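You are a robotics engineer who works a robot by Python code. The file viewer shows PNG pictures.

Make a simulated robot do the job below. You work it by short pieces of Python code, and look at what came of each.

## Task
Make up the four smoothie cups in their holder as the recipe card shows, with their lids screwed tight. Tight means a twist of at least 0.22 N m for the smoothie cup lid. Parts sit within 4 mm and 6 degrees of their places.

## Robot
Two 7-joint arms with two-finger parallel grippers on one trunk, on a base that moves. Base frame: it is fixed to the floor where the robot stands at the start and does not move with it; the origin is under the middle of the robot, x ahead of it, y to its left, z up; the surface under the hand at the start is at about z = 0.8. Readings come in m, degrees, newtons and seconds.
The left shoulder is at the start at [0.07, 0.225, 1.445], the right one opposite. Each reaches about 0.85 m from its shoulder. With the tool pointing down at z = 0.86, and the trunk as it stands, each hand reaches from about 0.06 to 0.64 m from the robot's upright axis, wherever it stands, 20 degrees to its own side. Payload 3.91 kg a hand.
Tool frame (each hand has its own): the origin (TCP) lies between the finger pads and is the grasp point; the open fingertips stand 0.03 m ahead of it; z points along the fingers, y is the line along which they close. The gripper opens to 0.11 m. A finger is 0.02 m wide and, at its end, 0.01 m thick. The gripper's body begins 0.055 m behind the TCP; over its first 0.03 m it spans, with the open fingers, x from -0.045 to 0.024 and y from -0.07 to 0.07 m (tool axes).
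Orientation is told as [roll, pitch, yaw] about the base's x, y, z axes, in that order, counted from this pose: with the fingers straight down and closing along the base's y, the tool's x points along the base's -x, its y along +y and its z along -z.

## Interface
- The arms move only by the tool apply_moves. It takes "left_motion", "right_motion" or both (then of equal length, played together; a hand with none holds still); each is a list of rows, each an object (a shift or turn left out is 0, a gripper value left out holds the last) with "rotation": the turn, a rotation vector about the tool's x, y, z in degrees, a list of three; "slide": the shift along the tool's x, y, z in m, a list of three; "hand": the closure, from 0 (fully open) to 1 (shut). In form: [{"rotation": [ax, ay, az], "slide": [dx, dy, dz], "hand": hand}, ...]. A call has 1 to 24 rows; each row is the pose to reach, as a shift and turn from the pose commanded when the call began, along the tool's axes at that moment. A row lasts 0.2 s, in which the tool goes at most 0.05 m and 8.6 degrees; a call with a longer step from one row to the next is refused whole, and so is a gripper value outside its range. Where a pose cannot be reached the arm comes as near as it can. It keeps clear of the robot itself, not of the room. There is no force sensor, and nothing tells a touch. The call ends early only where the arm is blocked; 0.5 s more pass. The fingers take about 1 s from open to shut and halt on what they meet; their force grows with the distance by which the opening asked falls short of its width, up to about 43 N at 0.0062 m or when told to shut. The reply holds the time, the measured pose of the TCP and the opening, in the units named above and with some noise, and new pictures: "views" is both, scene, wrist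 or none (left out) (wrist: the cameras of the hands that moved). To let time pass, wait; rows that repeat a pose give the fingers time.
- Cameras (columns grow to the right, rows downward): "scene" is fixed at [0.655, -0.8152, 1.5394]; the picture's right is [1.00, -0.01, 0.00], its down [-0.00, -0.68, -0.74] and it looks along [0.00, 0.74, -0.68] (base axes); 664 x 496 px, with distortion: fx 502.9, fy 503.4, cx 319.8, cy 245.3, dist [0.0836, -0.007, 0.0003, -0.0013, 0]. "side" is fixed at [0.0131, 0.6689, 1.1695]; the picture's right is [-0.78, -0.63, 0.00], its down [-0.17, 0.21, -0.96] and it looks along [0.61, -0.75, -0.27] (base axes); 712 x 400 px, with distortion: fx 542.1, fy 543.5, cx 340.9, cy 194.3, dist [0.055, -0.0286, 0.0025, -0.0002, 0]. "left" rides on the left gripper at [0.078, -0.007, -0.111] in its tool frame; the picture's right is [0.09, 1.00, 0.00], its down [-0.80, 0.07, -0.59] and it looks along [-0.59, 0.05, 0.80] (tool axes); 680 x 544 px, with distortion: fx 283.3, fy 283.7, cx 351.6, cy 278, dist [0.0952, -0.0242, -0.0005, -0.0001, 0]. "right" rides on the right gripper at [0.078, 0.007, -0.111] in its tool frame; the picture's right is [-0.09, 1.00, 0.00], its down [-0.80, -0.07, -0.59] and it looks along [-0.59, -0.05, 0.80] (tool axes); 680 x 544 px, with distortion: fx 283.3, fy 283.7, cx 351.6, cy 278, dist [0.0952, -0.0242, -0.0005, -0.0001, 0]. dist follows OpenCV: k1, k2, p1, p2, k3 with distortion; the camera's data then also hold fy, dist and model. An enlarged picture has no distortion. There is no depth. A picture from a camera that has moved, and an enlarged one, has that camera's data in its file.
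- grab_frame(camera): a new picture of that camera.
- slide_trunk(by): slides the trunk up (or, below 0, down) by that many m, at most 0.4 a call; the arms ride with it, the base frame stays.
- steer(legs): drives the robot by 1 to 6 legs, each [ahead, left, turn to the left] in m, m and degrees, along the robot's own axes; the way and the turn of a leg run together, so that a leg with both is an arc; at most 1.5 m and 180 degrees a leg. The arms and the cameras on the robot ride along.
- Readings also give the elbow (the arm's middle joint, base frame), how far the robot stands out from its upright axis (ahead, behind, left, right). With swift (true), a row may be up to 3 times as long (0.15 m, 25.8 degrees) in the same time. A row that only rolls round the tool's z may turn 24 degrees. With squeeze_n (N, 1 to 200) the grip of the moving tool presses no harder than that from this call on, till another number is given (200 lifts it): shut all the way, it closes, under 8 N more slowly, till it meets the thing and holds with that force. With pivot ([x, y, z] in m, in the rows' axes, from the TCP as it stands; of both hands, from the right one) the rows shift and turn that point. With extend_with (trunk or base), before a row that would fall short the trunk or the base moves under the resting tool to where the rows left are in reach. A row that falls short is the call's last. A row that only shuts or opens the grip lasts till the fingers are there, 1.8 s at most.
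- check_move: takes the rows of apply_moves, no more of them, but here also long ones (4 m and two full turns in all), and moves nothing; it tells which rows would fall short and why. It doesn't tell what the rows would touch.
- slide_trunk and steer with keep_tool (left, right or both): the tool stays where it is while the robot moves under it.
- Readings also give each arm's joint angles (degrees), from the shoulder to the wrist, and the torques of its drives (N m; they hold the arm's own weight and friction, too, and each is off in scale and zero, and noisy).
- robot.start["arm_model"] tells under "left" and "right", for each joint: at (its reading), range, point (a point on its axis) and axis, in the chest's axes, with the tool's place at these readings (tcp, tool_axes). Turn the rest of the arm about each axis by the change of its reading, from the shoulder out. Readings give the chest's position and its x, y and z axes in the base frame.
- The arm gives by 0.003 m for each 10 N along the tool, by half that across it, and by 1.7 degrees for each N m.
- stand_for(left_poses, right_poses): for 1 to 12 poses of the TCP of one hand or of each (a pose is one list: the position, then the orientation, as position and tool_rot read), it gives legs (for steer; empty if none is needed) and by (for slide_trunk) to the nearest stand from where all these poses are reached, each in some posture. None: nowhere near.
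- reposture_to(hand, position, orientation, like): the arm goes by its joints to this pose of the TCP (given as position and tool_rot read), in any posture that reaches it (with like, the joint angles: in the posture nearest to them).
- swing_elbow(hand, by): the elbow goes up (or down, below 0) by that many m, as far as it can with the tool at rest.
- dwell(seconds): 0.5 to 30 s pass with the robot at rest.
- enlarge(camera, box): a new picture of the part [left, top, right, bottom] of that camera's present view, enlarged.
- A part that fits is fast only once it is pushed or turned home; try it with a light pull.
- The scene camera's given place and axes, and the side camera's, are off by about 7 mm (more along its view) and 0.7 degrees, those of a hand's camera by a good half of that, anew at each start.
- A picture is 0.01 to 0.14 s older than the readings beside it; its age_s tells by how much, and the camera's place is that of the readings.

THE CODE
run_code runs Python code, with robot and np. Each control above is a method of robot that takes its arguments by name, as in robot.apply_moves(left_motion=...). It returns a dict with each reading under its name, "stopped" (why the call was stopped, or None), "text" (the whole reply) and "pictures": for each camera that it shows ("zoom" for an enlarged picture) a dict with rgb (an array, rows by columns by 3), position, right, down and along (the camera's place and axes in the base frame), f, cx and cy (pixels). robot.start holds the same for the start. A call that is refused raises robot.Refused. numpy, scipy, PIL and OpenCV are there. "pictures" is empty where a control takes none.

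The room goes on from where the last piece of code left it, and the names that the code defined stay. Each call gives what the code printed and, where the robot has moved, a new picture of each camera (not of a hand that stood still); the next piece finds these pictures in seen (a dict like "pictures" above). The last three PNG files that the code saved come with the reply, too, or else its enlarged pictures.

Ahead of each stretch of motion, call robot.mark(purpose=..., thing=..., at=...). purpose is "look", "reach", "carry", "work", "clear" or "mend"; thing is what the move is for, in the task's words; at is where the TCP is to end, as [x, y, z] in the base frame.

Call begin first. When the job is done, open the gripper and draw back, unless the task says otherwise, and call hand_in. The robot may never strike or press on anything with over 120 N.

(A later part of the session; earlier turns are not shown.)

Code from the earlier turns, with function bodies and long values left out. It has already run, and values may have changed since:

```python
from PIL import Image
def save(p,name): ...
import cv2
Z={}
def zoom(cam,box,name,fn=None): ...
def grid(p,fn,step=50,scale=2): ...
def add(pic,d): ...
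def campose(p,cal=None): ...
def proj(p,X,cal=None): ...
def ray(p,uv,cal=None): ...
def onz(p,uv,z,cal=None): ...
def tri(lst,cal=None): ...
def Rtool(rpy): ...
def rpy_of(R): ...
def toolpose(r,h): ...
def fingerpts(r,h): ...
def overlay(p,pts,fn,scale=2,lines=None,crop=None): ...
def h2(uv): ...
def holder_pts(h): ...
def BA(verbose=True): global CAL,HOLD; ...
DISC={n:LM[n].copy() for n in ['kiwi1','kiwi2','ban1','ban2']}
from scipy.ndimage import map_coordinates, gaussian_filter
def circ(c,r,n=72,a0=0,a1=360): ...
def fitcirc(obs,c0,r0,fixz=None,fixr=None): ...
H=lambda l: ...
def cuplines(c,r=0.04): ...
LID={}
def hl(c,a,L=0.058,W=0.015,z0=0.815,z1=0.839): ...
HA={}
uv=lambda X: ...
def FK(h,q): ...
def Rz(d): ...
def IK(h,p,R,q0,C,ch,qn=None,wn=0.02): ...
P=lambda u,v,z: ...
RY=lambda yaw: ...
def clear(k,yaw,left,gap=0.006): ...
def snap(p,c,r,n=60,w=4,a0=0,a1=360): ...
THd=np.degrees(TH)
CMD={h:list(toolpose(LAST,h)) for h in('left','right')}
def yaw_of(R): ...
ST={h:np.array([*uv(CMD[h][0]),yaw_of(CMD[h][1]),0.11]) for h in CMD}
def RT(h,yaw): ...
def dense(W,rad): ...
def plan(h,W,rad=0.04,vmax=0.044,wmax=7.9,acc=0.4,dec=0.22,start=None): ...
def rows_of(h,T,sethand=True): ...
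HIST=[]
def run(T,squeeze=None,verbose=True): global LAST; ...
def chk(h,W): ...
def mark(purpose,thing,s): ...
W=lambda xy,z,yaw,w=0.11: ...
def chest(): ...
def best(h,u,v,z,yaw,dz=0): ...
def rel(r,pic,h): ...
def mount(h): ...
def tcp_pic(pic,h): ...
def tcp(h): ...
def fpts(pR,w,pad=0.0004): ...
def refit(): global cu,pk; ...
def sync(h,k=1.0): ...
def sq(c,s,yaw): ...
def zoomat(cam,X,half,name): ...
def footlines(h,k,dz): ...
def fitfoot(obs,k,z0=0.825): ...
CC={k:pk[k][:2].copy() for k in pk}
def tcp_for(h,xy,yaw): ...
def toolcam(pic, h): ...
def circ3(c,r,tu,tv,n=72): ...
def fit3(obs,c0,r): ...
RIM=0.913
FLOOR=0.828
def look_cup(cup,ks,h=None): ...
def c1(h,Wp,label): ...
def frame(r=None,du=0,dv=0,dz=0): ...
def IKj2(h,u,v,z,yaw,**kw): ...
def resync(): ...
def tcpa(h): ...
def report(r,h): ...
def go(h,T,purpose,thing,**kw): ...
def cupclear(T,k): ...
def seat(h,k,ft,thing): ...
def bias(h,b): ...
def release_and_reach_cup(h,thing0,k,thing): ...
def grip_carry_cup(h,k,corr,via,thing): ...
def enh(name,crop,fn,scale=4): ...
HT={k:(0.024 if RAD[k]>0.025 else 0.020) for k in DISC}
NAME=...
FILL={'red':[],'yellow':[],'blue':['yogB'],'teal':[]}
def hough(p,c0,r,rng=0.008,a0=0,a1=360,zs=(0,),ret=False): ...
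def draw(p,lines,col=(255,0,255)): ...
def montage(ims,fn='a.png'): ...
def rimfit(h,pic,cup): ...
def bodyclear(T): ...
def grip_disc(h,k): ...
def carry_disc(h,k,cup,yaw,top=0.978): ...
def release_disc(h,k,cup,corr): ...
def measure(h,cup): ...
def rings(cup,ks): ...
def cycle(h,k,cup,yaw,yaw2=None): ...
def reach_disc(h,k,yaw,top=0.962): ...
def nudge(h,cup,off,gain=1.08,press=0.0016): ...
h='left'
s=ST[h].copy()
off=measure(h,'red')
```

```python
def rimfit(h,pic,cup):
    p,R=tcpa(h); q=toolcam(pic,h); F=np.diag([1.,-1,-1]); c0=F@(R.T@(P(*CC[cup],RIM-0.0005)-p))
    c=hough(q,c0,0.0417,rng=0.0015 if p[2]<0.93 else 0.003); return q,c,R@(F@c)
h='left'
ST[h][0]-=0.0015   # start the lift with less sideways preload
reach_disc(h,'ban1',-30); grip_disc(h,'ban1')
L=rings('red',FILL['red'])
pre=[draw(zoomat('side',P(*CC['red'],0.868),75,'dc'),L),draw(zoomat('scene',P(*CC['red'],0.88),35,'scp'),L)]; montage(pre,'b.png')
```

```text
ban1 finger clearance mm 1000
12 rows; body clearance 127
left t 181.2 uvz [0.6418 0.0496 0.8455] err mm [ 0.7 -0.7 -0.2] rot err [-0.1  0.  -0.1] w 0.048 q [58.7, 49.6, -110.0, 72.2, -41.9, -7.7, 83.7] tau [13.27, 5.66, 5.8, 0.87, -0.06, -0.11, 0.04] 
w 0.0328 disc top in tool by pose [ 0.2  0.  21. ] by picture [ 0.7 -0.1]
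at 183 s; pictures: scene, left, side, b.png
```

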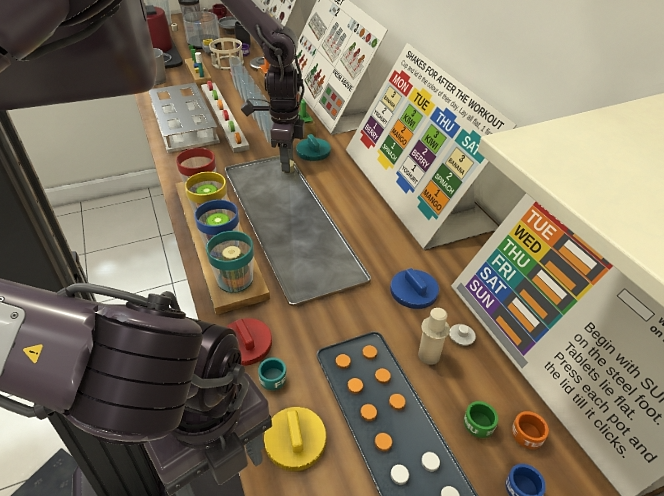

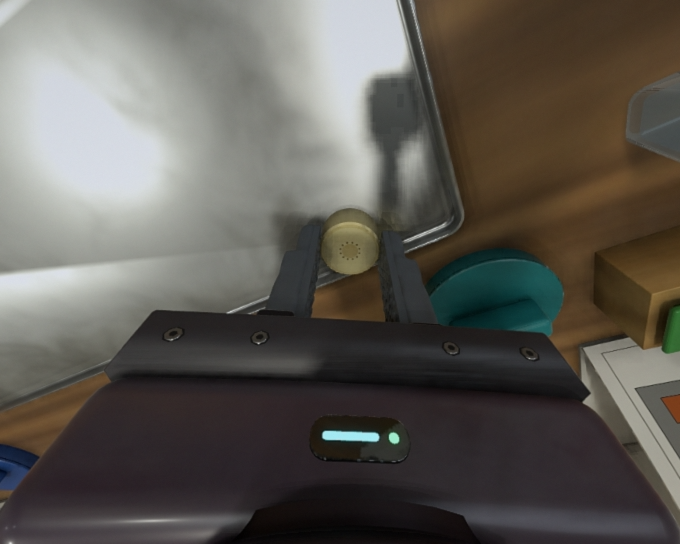

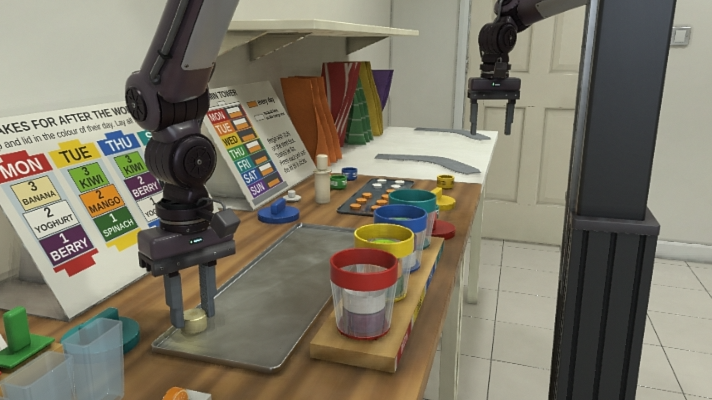

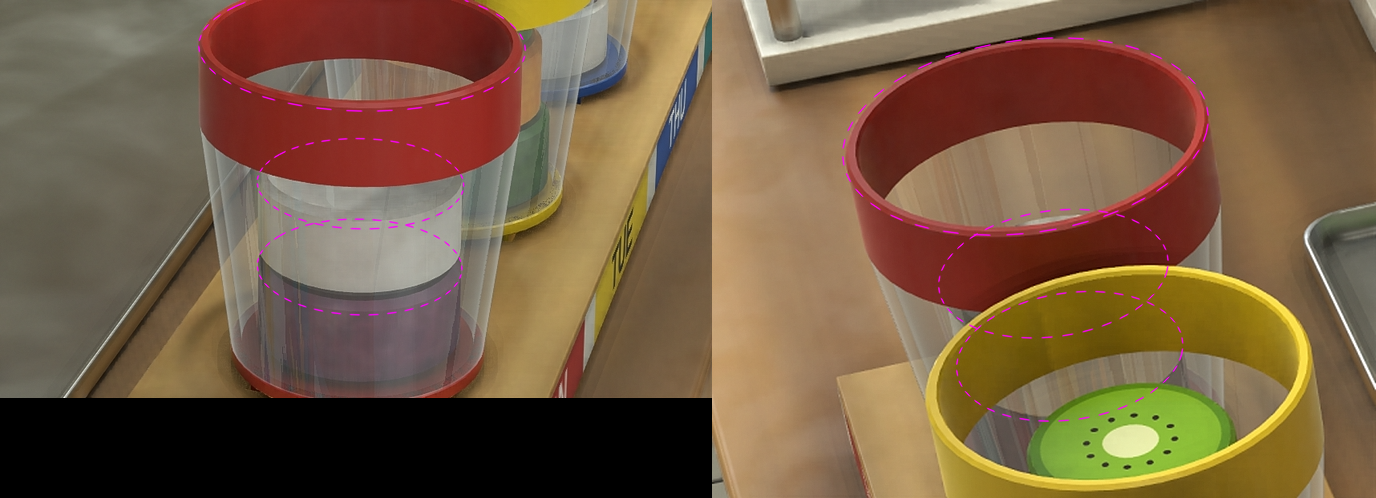

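```python
zoom('side',[318,284,408,344],'dr'); grid(Z['dr'],'a.png')
print('tray disc edges for scale:'); 
print(fitcirc([('sc_t1',[(175,342),(342,333),(260,286),(259,387)]),('sd_t',[(403,205),(494,203)])],DISC['berB'],0.027,fixr=0.027))
print(fitcirc([('sc_t1',[(255,436),(345,382),(185,405),(310,425)]),('sd_t',[(450,257),(406,238),(493,236)])],DISC['berB']-[0,0,0.02],0.027,fixr=0.027))
```

```text
tray disc edges for scale:
(array([0.5108, 0.131 , 0.8263]), 0.027, np.float64(0.23164891452880826))
(array([0.5105, 0.1313, 0.806 ]), 0.027, np.float64(0.8245762932880791))
at 183 s; pictures: a.png
```

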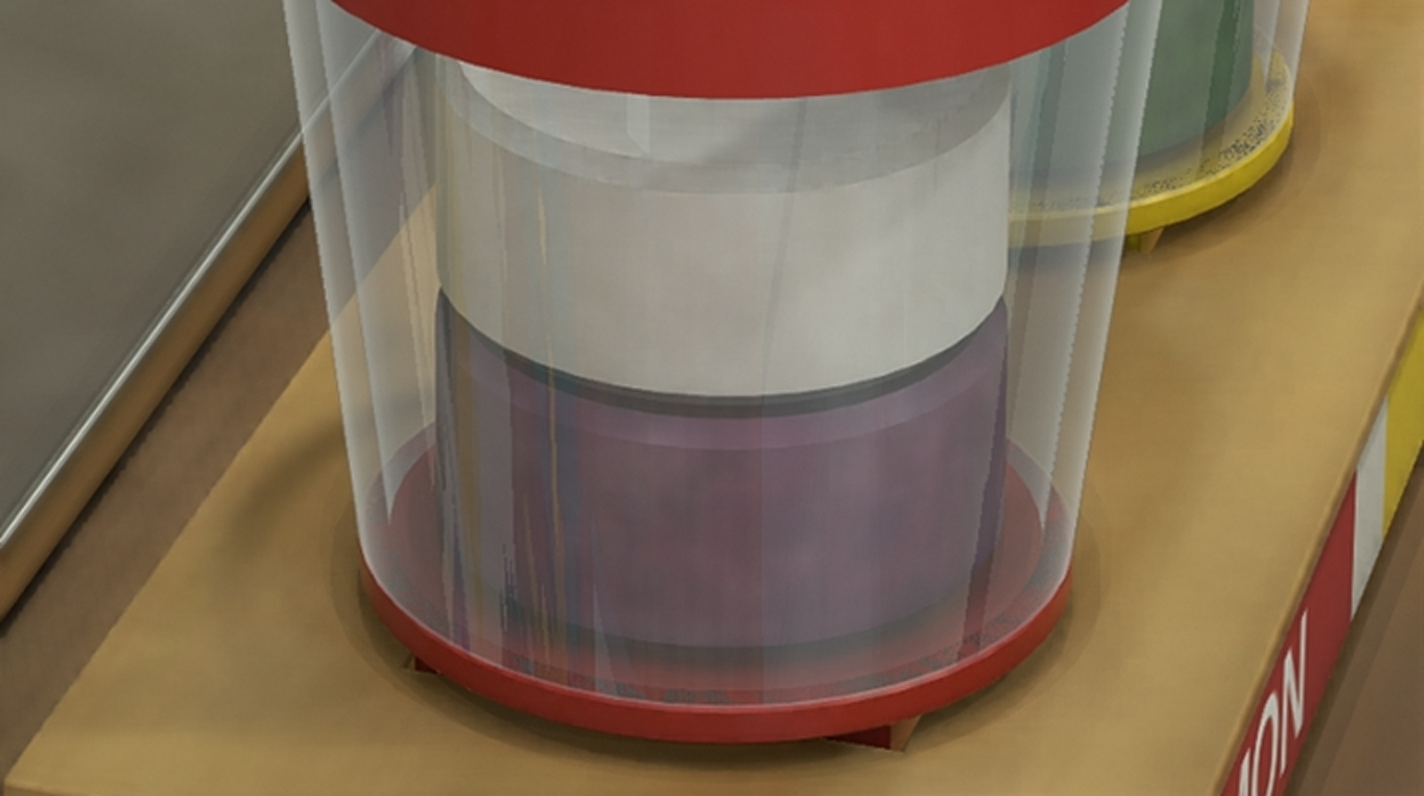

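```python
c0=P(*CC['red'],FLOOR)
cf,_,e=fitcirc([('dr',H([(357,545),(1077,555),(735,706),(470,655),(980,655)]))],c0,0.034,fixz=FLOOR,fixr=0.034); print('floor',uv(cf),e)
for n,pts,z in[('berry bottom',[(730,647),(900,622),(560,618)],FLOOR+0.0018),('berry top',[(720,449),(436,325),(1008,335),(900,420),(560,418)],FLOOR+0.0222),('yog bottom',[(730,398),(437,270),(1009,275),(900,368),(560,368)],FLOOR+0.0258),('yog top',[(735,194),(1011,85),(560,168),(900,168)],FLOOR+0.0462)]:
    c,_,e=fitcirc([('dr',H(pts))],c0,0.027,fixz=z,fixr=0.027); print(n,np.round(uv(c-cf)[:2]*1000,1),round(e,1))
```

```text
floor [0.4172 0.0115 0.828 ] 0.9605353758260441
berry bottom [-0.8 -0.8] 0.1
berry top [-0.3 -0.4] 0.7
yog bottom [ 0.5 -3.3] 0.7
yog top [ 0.5 -2.7] 0.4
at 183 s; pictures: none, as the robot has not moved
```

```python
h='left'; CC['red']=np.array([0.4168,0.0125])
corr,i2=carry_disc(h,'ban1','red',-30)
assert np.linalg.norm(corr)<0.0029
off=release_disc(h,'ban1','red',corr)
q,c,dv=rimfit(h,Z['rh'],'red'); p,R=tcpa(h); F=np.diag([1.,-1,-1]); ax=c+F@(R.T@np.array([0,0,FLOOR+0.0462-RIM]))
overlay(q,None,'b.png',lines=[circ(c,0.0417),circ(ax,0.027)],crop=(100,50,580,420))
```

```text
left t 185.6 uvz [0.4191 0.0117 0.9205] err mm [ 1.9 -0.6  0.9] rot err [-0.  0.  0.] w 0.0327 q [55.1, 78.6, -120.7, 119.8, -29.6, -34.0, 84.0] tau [4.48, 6.73, 3.78, 4.26, -0.06, 0.02, 0.05] 
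cup - disc by picture [-1.3  0.5] by pose [-1.9  0.6] tips above rim -22.5
red ban1 offset from cup axis mm [-1.1  0.4] = 1.2 score 3.36
at 187 s; pictures: scene, left, side, a.png, b.png
```

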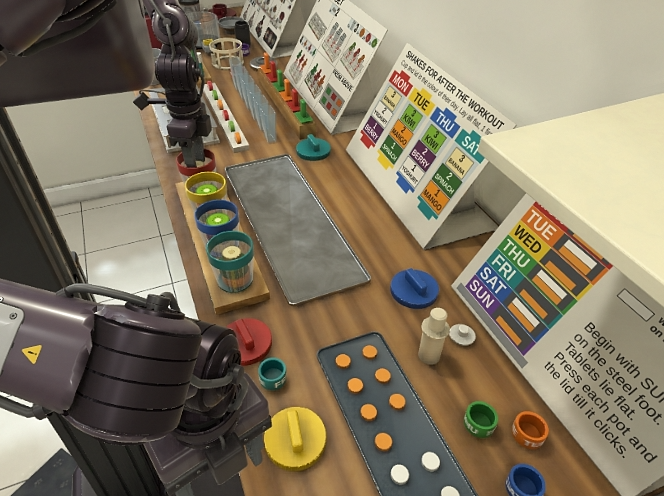

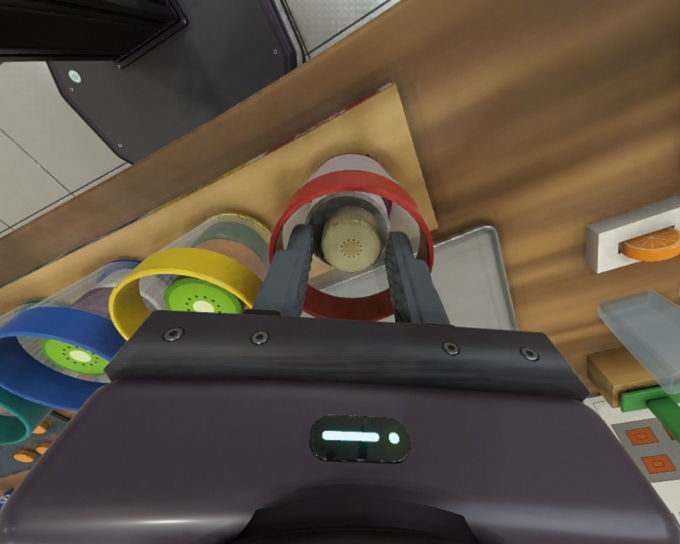

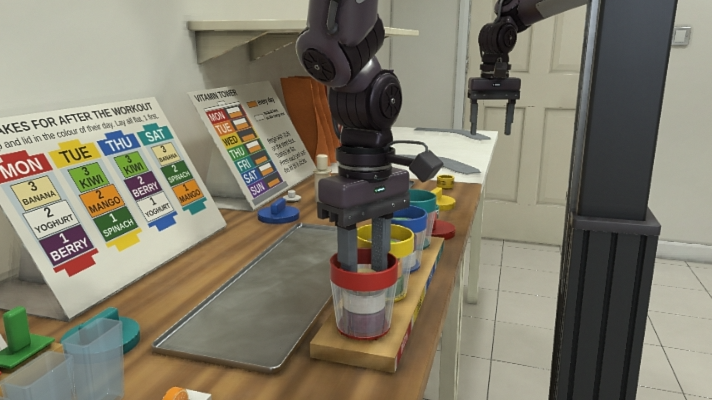

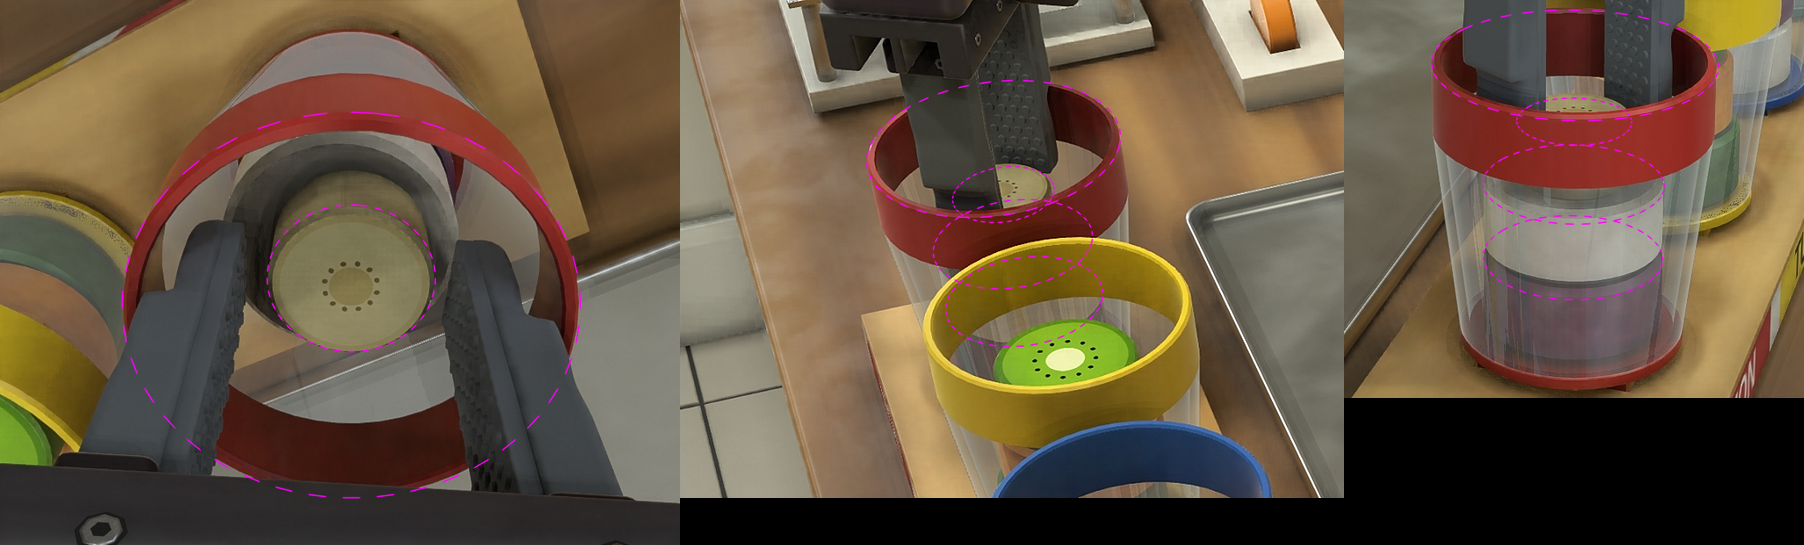

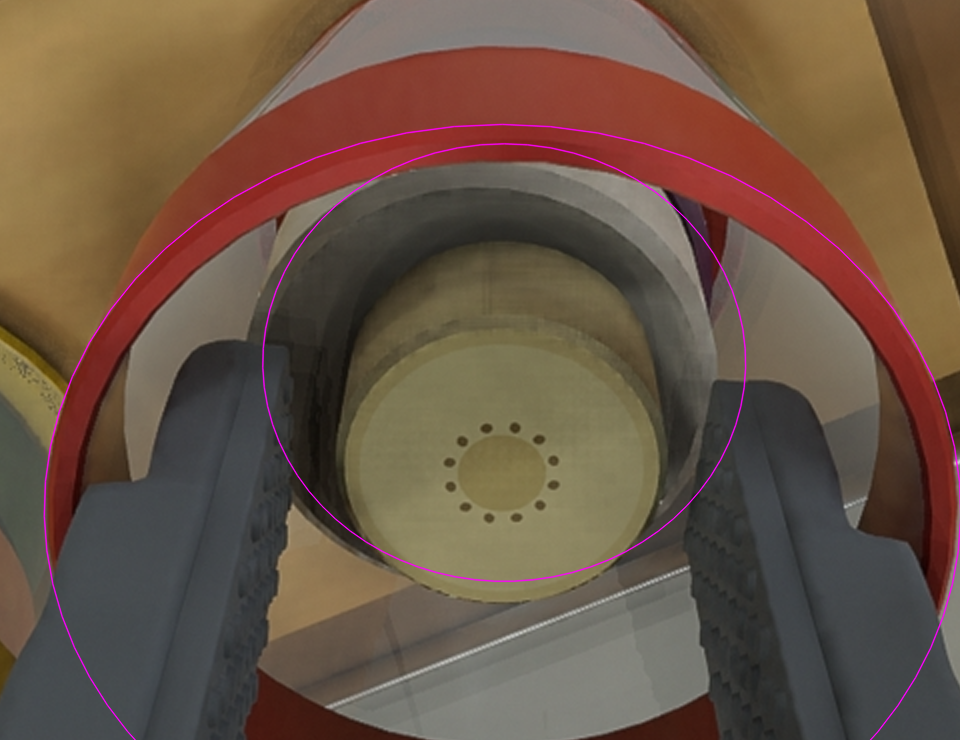

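```python
LID['red']=fitcirc([('sc_lr',H([(284,385),(838,340),(590,141),(530,591),(355,230),(760,188)])),('sd_lr',H([(456,607),(914,633),(700,690),(580,541)]))],LID['red'][0],0.046)
LID['yellow']=fitcirc([('sc_ly',H([(297,495),(1037,480),(690,140),(665,842)])),('sd_lr',H([(520,345),(913,360),(790,402),(620,293)]))],LID['yellow'][0],0.046)
LID['blue']=fitcirc([('sc_lb',H([(297,455),(1030,530),(680,222),(700,752),(400,280),(930,325)])),('sd_c2',H([(1198,280),(1050,323),(1130,235),(882,290)]))],LID['blue'][0],0.046)
LID['teal']=fitcirc([('sc_c1',H([(123,300),(220,211),(280,399),(497,285),(160,240)])),('sd_lt',H([(1057,345),(920,253),(980,447),(441,445),(520,345)]))],LID['teal'][0],0.046)
for k,v in LID.items(): print(k,uv(v[0]),v[1:],HA[k]-THd)
def hl(c,a,L=0.054,Wd=0.014,z0=0.8145,z1=0.837):
    u=np.array([np.cos(a),np.sin(a),0]);v=np.array([-np.sin(a),np.cos(a),0])
    Q=[np.array([c[0],c[1],z1])+u*su*L/2+v*sv*Wd/2 for su,sv in[(1,1),(1,-1),(-1,-1),(-1,1),(1,1)]]
    return [np.vstack([np.linspace(Q[i],Q[i+1],12) for i in range(4)])]
L=hl(LID['teal'][0],np.radians(HA['teal']))+[circ(LID['teal'][0],0.046)]
montage([draw(Z['l_tl'],L),draw(zoomat('scene',LID['teal'][0],35,'slt'),L)])
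lt=uv(LID['teal'][0]); s=ST['left']
pre=[W(s,0.97,-30),W(lt,0.93,-90),W(lt,0.847,-90),W(lt,0.98,-90),W(CC['teal'],0.98,-20),W(CC['teal'],0.95,-20)]
c1('left',pre+[W(CC['teal'],0.95,-20-30*i) for i in range(1,13)],'teal')
```

```text
red [ 0.3989 -0.4332  0.8137] (np.float64(0.04600911777286366), np.float64(0.8816328205590624)) 96.46906756957942
yellow [ 0.4224 -0.6302  0.8133] (np.float64(0.0458320255012812), np.float64(0.8607217764516821)) 79.62380740058647
blue [ 0.7366 -0.4323  0.8139] (np.float64(0.04582624459886014), np.float64(0.7231341290918144)) 93.95683713813128
teal [0.7341 0.1119 0.8146] (np.float64(0.04546191043110952), np.float64(0.7920226220392277)) 89.16631750885007
teal : every row is in reach
at 187 s; pictures: scene, side, a.png
```

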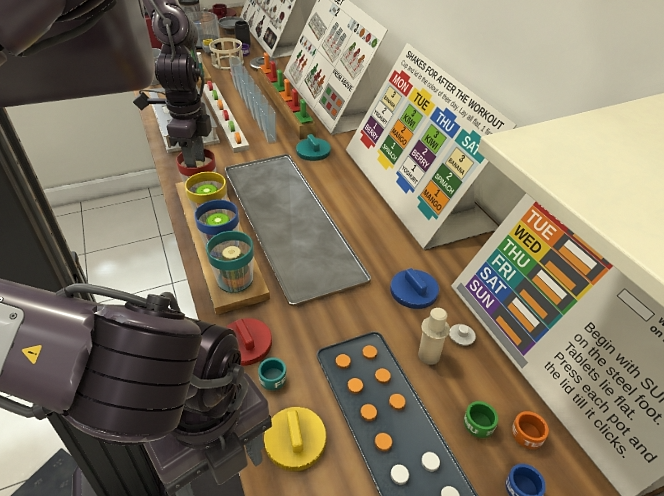

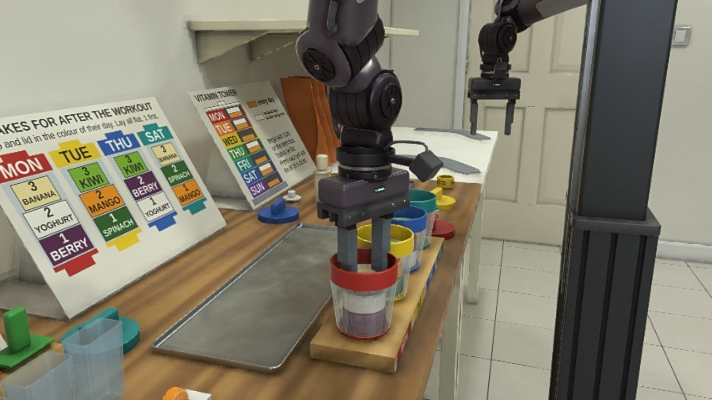

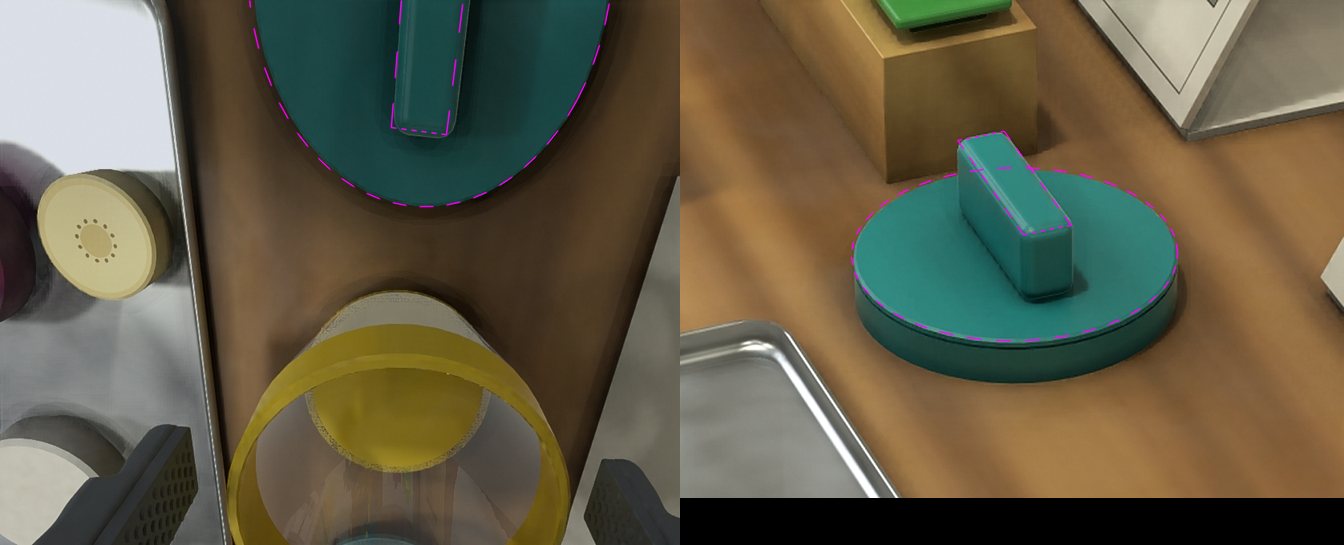

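```python
h='left'; s=ST[h].copy(); lt=np.array([0.7345,0.1119]); yaw=-90.8
m=s[:2]+0.4*(lt-s[:2])
T=plan(h,[W(s,0.974,s[3],s[4]),W(m,0.965,-60,0.036),W(lt,0.90,yaw,0.036),W(lt,0.848,yaw,0.036)],rad=[0.022,0.05,0.03])
go(h,T,'reach','teal lid')
def lidfit(h,z=None):
    p,R=tcpa(h); q=toolcam(zoomat(h,p+R@[0,0,0.033],150,'lg'),h)
    c=hough(q,[0,0,-0.0335 if z is None else z],0.0457,rng=0.004,zs=(-0.003,-0.002,-0.001,0,0.001,0.002,0.003) if z is None else (0,))
    return q,c
p,R=tcpa(h); q,c=lidfit(h,0.8138-p[2]); print('lid in tool (x,-y,-z) mm',c*1000,'by pose',(R.T@(LID['teal'][0]-p))*1000)
overlay(q,None,'a.png',lines=[circ(c,0.0457)]+hl(c,0,z1=c[2]+0.0232),crop=(100,40,580,470))
```

```text
left t 191.7 uvz [0.7367 0.1151 0.848 ] err mm [2.2 3.2 0. ] rot err [-0.2  0.2  0.2] w 0.0405 q [60.9, 33.1, -116.2, 34.9, -43.5, 15.6, 14.7] tau [16.82, 4.32, 3.46, -2.22, 0.03, -0.06, 0.02] 
lid in tool (x,-y,-z) mm [ -1.15     0.85   -34.2005] by pose [-3.1155 -2.4345 33.435 ]
at 192 s; pictures: scene, left, side, a.png
```

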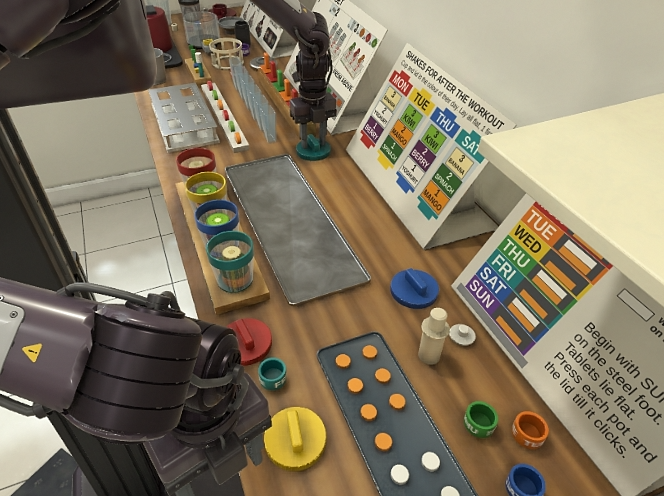

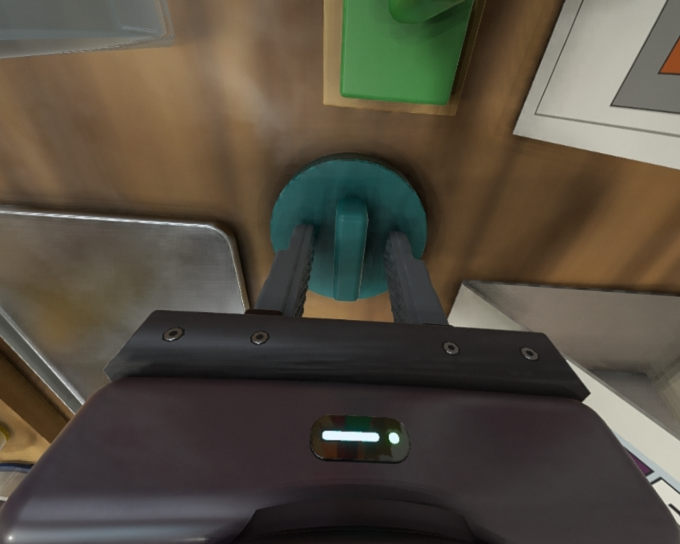

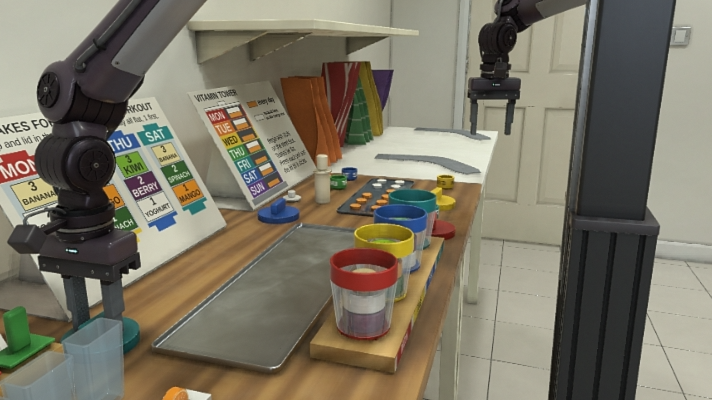

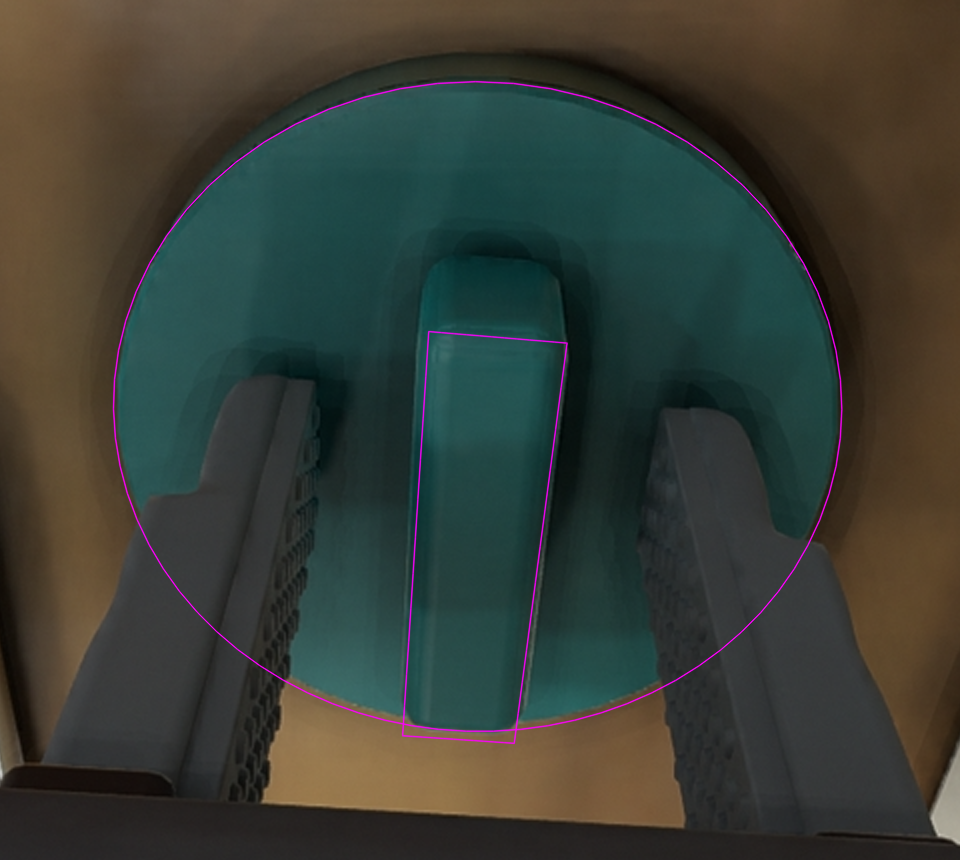

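```python
h='left'; s=ST[h].copy(); s[:2]+=uv(CMD[h][1]@np.array([-0.0012,-0.001,0]))[:2]
r=run({h:[W(s,s[2],s[3],0.03),W(s,s[2],s[3],0)]},squeeze=22)
p,R=tcpa(h); q,c=lidfit(h,0.8138-p[2]); print('lid in tool (x,-y,-z) mm',c*1000,'by pose',(R.T@(LID['teal'][0]-p))*1000); i1=draw(q,[circ(c,0.0457)])
F=np.diag([1.,-1,-1]); LO={h:F@c}; ZB={h:p[2]-0.8019}   # lid offset in the tool; TCP height over the lid's lower edge
print('TCP over lid edge',ZB[h])
def carry_lid(h,cup,yaw,vias,thing,gap=0.004):
    s=ST[h].copy(); e=CC[cup]-uv(RY(yaw)@np.array([LO[h][0],LO[h][1],0]))[:2]; ze=RIM+gap+ZB[h]
    T=plan(h,[W(s,0.90,s[3],0)]+vias+[W(e,0.992,yaw,0),W(e,ze,yaw,0)],rad=[0.03]+[0.06]*len(vias)+[0.02]); print(len(T),'rows')
    go(h,T,'carry',thing)
bias(h,[0.0005,0.0008,0])
carry_lid(h,'teal',-22,[W([0.56,-0.10],0.995,-50,0)],'teal lid')
def lid_views(h,cup):
    p,R=tcpa(h); c=p+R@LO[h]; b=p+R@np.array([LO[h][0],LO[h][1],ZB[h]]); print('lid edge centre - cup rim (mm)',(uv(b)-[*CC[cup],RIM])*1000)
    L=[circ(c,0.046),circ(b,0.046),circ(P(*CC[cup],RIM),0.042),circ(P(*CC[cup],RIM-0.022),0.042)]
    Image.fromarray(cv2.resize(draw(zoomat('scene',P(*CC[cup],0.917),38,'sl'),L),None,fx=2,fy=2,interpolation=cv2.INTER_CUBIC)).save('a.png')
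    Image.fromarray(cv2.resize(draw(zoomat('side',P(*CC[cup],0.917),{'red':60,'yellow':55,'blue':50,'teal':50}[cup],'dl'),L),None,fx=2,fy=2,interpolation=cv2.INTER_CUBIC)).save('b.png')
lid_views(h,'teal')
```

```text
left t 193.3 uvz [0.7368 0.1116 0.8487] err mm [3.3 0.8 0.7] rot err [-0.1  0.4 -0.2] w 0.0151 q [61.1, 33.0, -116.1, 35.3, -43.9, 15.2, 14.5] tau [16.66, 5.42, 3.45, -2.32, 0.1, -0.13, 0.05] 
lid in tool (x,-y,-z) mm [  0.5      0.35   -34.8667] by pose [ 0.3723 -2.4187 34.0965]
TCP over lid edge 0.04676673137698428
17 rows
left t 197.2 uvz [ 0.4164 -0.2983  0.9635] err mm [-1.2 -0.4 -0.3] rot err [-0.2 -0.1 -0. ] w 0.0151 q [59.6, 9.3, -113.0, 110.2, -75.0, -38.3, 170.7] tau [10.53, -1.69, 6.7, 4.75, 0.05, -0.07, 0.02] 
lid edge centre - cup rim (mm) [-1.1115 -0.5394  3.7158]
at 197 s; pictures: scene, left, side, a.png, b.png
```

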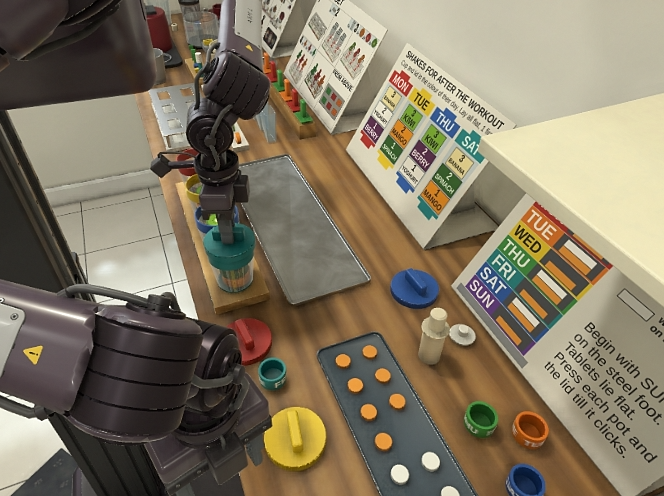

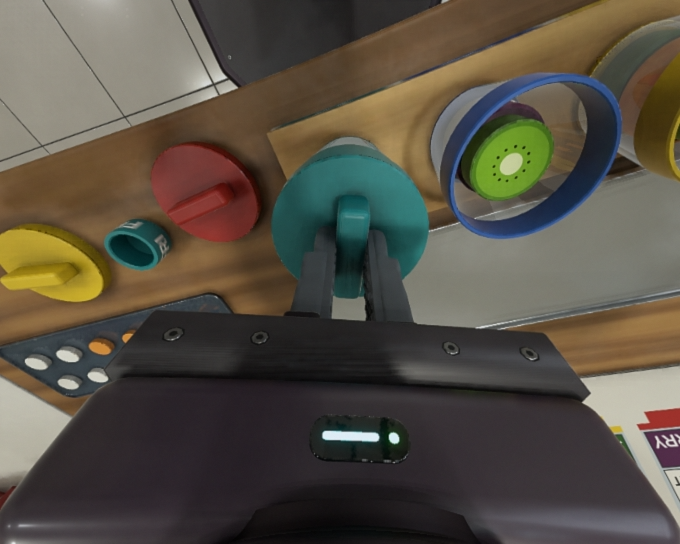

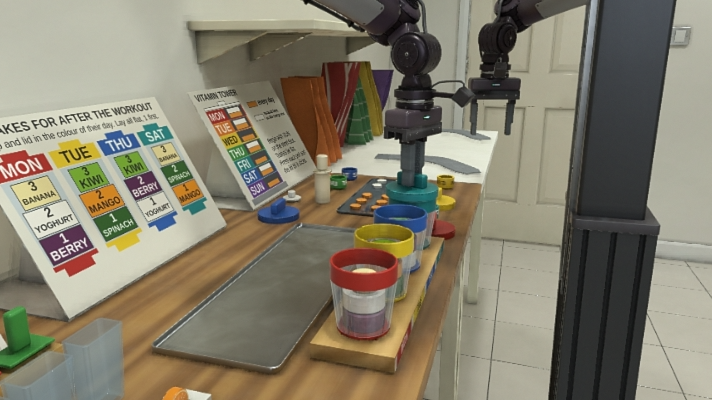

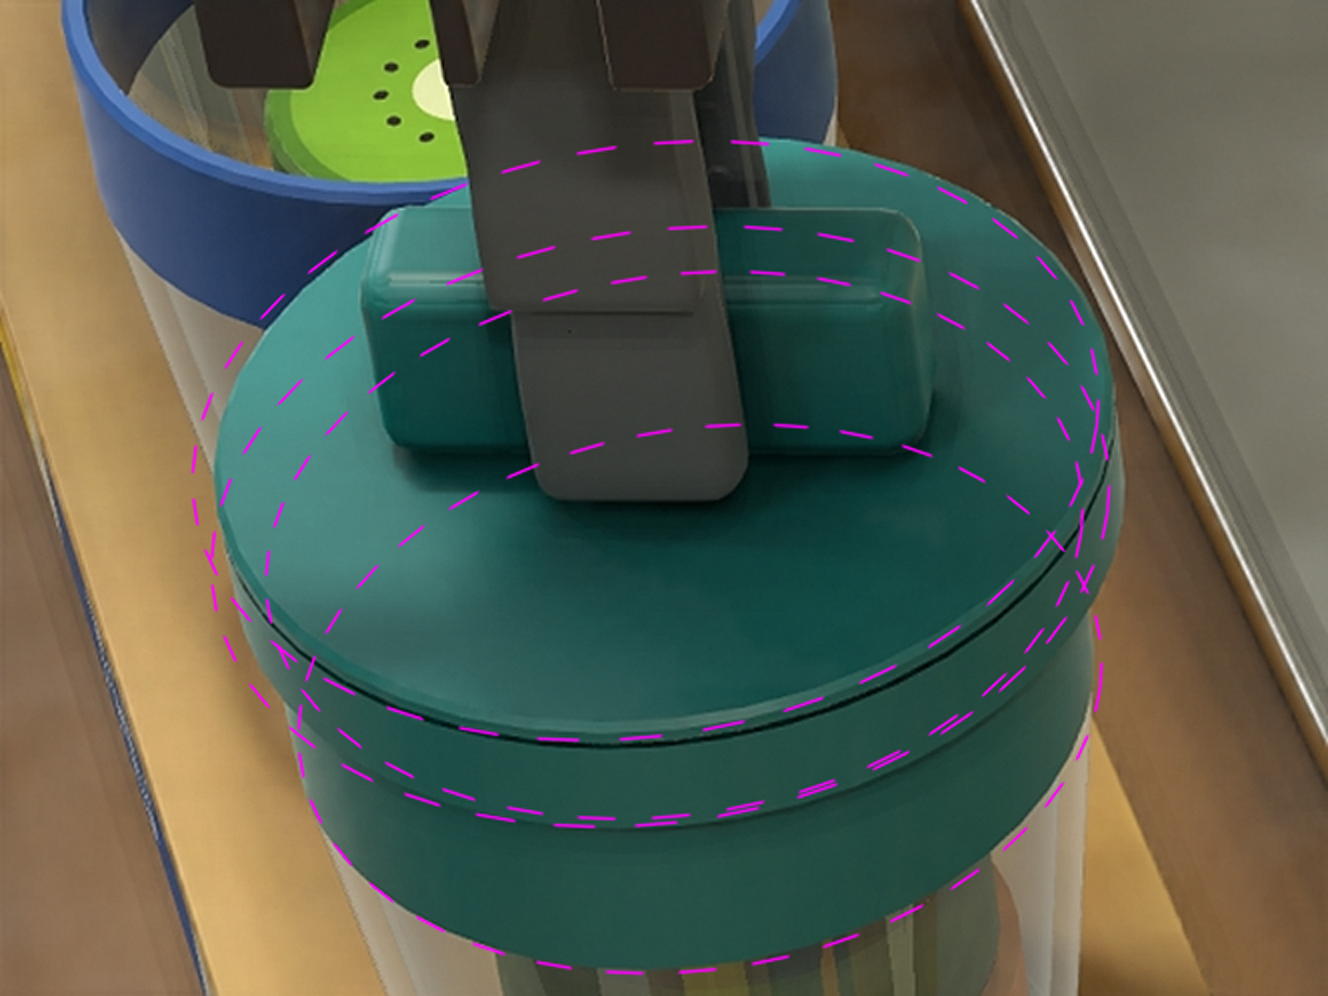

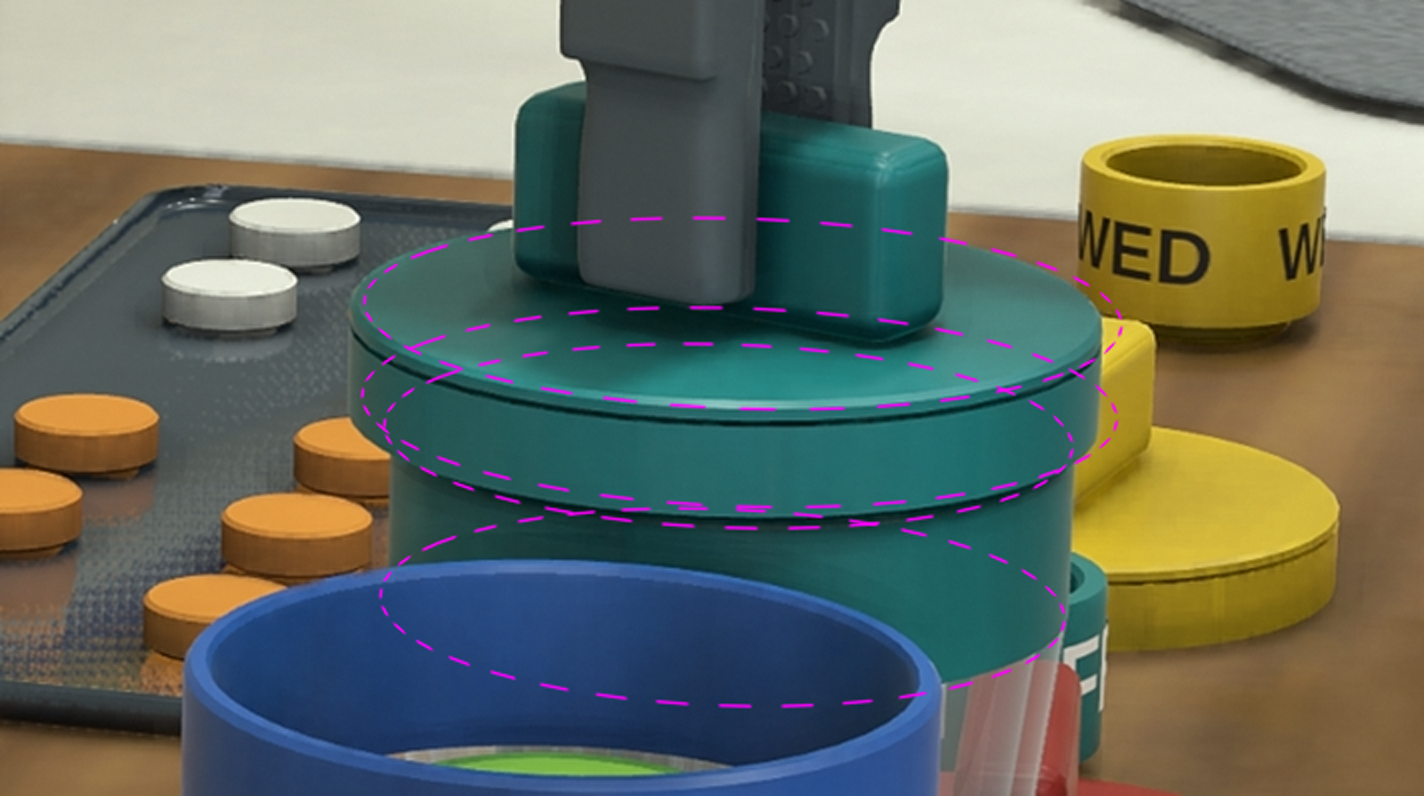

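```python
def sil(name,c,r,z):
    C=proj(Z[name],circ([c[0],c[1],z],r,361))*2+0.5; return C[:,0].min(),C[:,0].max()
cl,rl,e=fitcirc([('sl',H([(214,480),(1114,400),(770,138),(600,741),(1000,205),(330,680)])),('dl',H([(349,305),(1102,330),(780,417),(450,240)]))],P(*CC['teal'],0.929),0.0457); print('lid top',uv(cl),rl,e)
cb,rb,e=fitcirc([('sl',H([(620,829),(1124,490),(900,765)])),('dl',H([(780,517),(351,405),(1100,432)]))],P(*CC['teal'],0.917),0.0457,fixr=rl); print('lid bottom',uv(cb),e)
cc,rc,e=fitcirc([('sl',H([(630,972),(301,755),(1092,690),(900,912),(400,900)])),('dl',H([(1066,618),(950,683)]))],P(*CC['teal'],0.891),0.0417,fixz=RIM-0.0218); print('cup band',uv(cc),rc,e)
print(sil('dl',cc,0.0417,0.908),(389,1073))
```

```text
lid top [ 0.4179 -0.2984  0.928 ] 0.04609796679032345 1.9145101282579537
lid bottom [ 0.4175 -0.2981  0.9155] 0.8442271908374916
cup band [ 0.4167 -0.2984  0.8912] 0.04146501562810788 0.9040372604320116
(np.float64(388.8677311340085), np.float64(1071.1799988801295)) (389, 1073)
at 197 s; pictures: none, as the robot has not moved
```

```python
h='left'; CC['teal']=np.array([0.4167,-0.2984]); s=ST[h].copy(); s[:2]+=[-0.0009,-0.0001]; Z0=s[2]-0.0025   # commanded z at which the lid's edge is level with the rim
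mark('carry','teal lid',W(s,Z0-0.0075,s[3]))
run({h:[W(s,z,s[3],0) for z in(s[2]-0.0005,Z0,Z0-0.003,Z0-0.0058,Z0-0.0075)]})
def lidz(cup,fn='a.png'):
    # height of the lid's top edge from the side and scene cameras, the lid taken as centred
    out=[]; ims=[]
    for cam,half,a0,a1 in[('side',{'red':60,'yellow':55,'blue':50,'teal':50}[cup],45,185),('scene',38,195,345)]:
        pic=zoomat(cam,P(*CC[cup],0.917),half,'lz'+cam); g=gaussian_filter(np.asarray(pic['rgb']).astype(float).sum(2),1.0)
        zs=np.arange(0.910,0.930,0.0001); val=[]
        for z in zs:
            C=proj(pic,circ(P(*CC[cup],z),0.046,50,a0+25,a1-25)); f=lambda dy:map_coordinates(g,[C[:,1]+dy,C[:,0]],order=1)
            val.append(np.median(np.minimum(f(-3),f(3))-f(0)))
        z=zs[int(np.argmax(val))]; out.append(round(z,4)); ims.append(draw(pic,[circ(P(*CC[cup],z),0.046),circ(P(*CC[cup],RIM-0.0218),0.0417)]))
    montage(ims,fn); print('lid seam z (side, scene)',out); return out
lidz('teal')
```

```text
left t 198.3 uvz [ 0.4154 -0.2983  0.9554] err mm [-1.3 -0.3  1.6] rot err [-0.2 -0.2 -0. ] w 0.0151 q [58.7, 9.3, -113.6, 108.8, -73.6, -39.1, 169.0] tau [8.8, -1.8, 5.88, 3.78, 0.33, -0.19, -0.05] 
lid seam z (side, scene) [np.float64(0.9186), np.float64(0.9185)]
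at 198 s; pictures: scene, left, side, a.png
```

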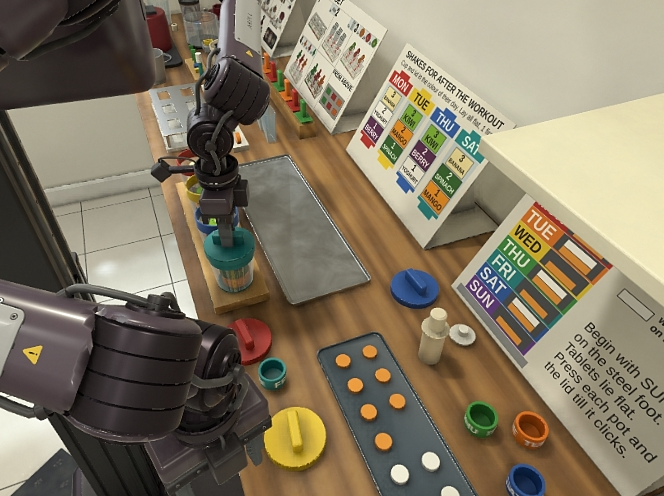

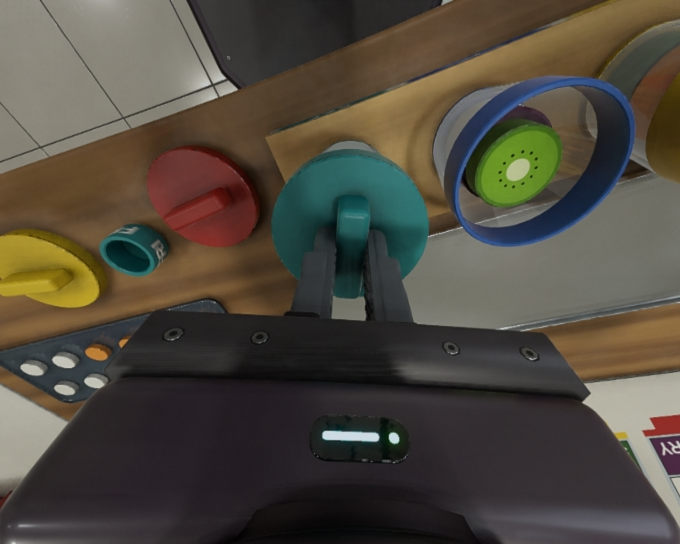

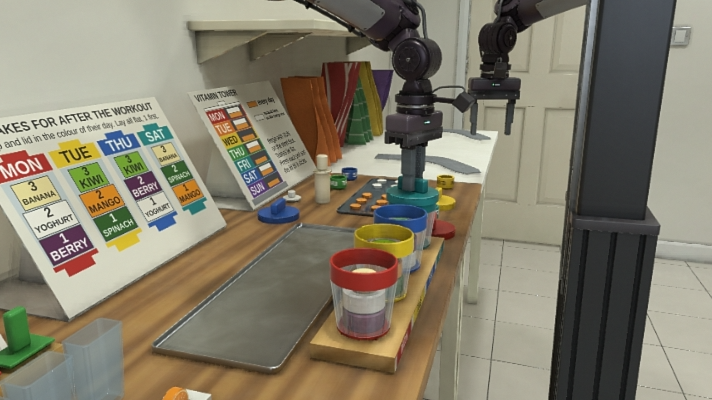

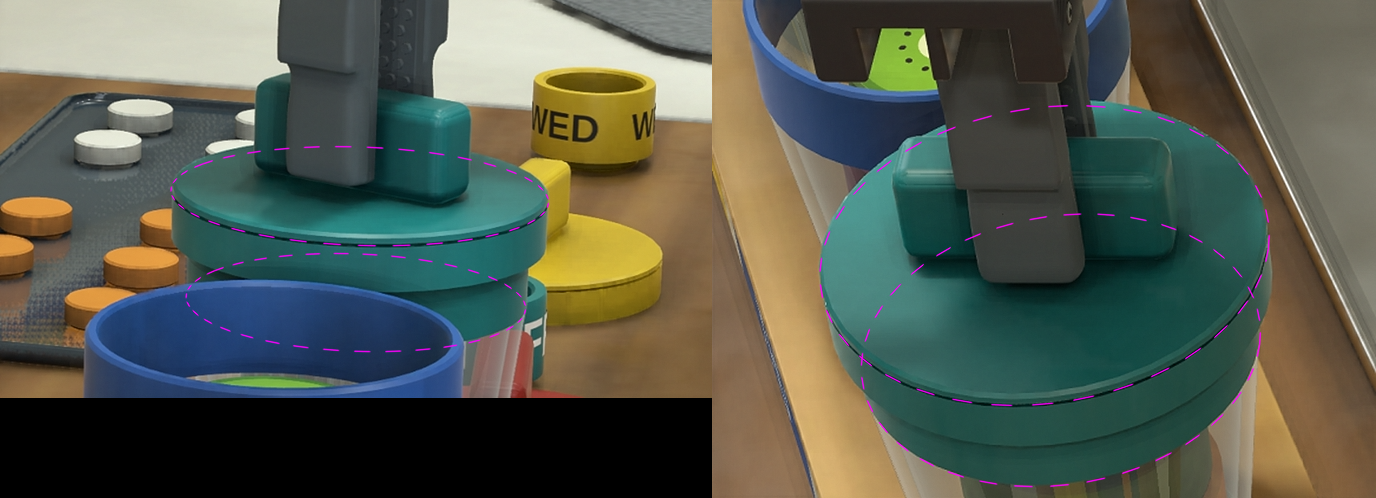

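```python
h='left'; q,c=lidfit(h); print(c*1000)
overlay(q,[np.diag([1.,-1,-1])@v for v in fpts((np.zeros(3),np.eye(3)),0.0151).values()],'a.png',lines=[circ(c,0.0457)]+hl(c,0,Wd=0.016,z1=c[2]+0.0232),crop=(100,40,580,470))
for i,r_ in enumerate(HIST[-2:]): print(uv(np.array(r_['left_position'])))
print(uv(tcp(h)[0]),CC['teal'],ST[h])
overlay(zoomat('scene',P(*CC['teal'],0.93),28,'sl'),list(fpts(tcpa(h),0.0151).values()),'b.png',scale=1)
```

```text
[  0.15   0.3  -36.5 ]
[ 0.4166 -0.2987  0.9636]
[ 0.4158 -0.2981  0.955 ]
[ 0.4149 -0.2985  0.9557] [ 0.4167 -0.2984] [  0.4167  -0.298    0.9538 -22.       0.    ]
at 198 s; pictures: a.png, b.png
```

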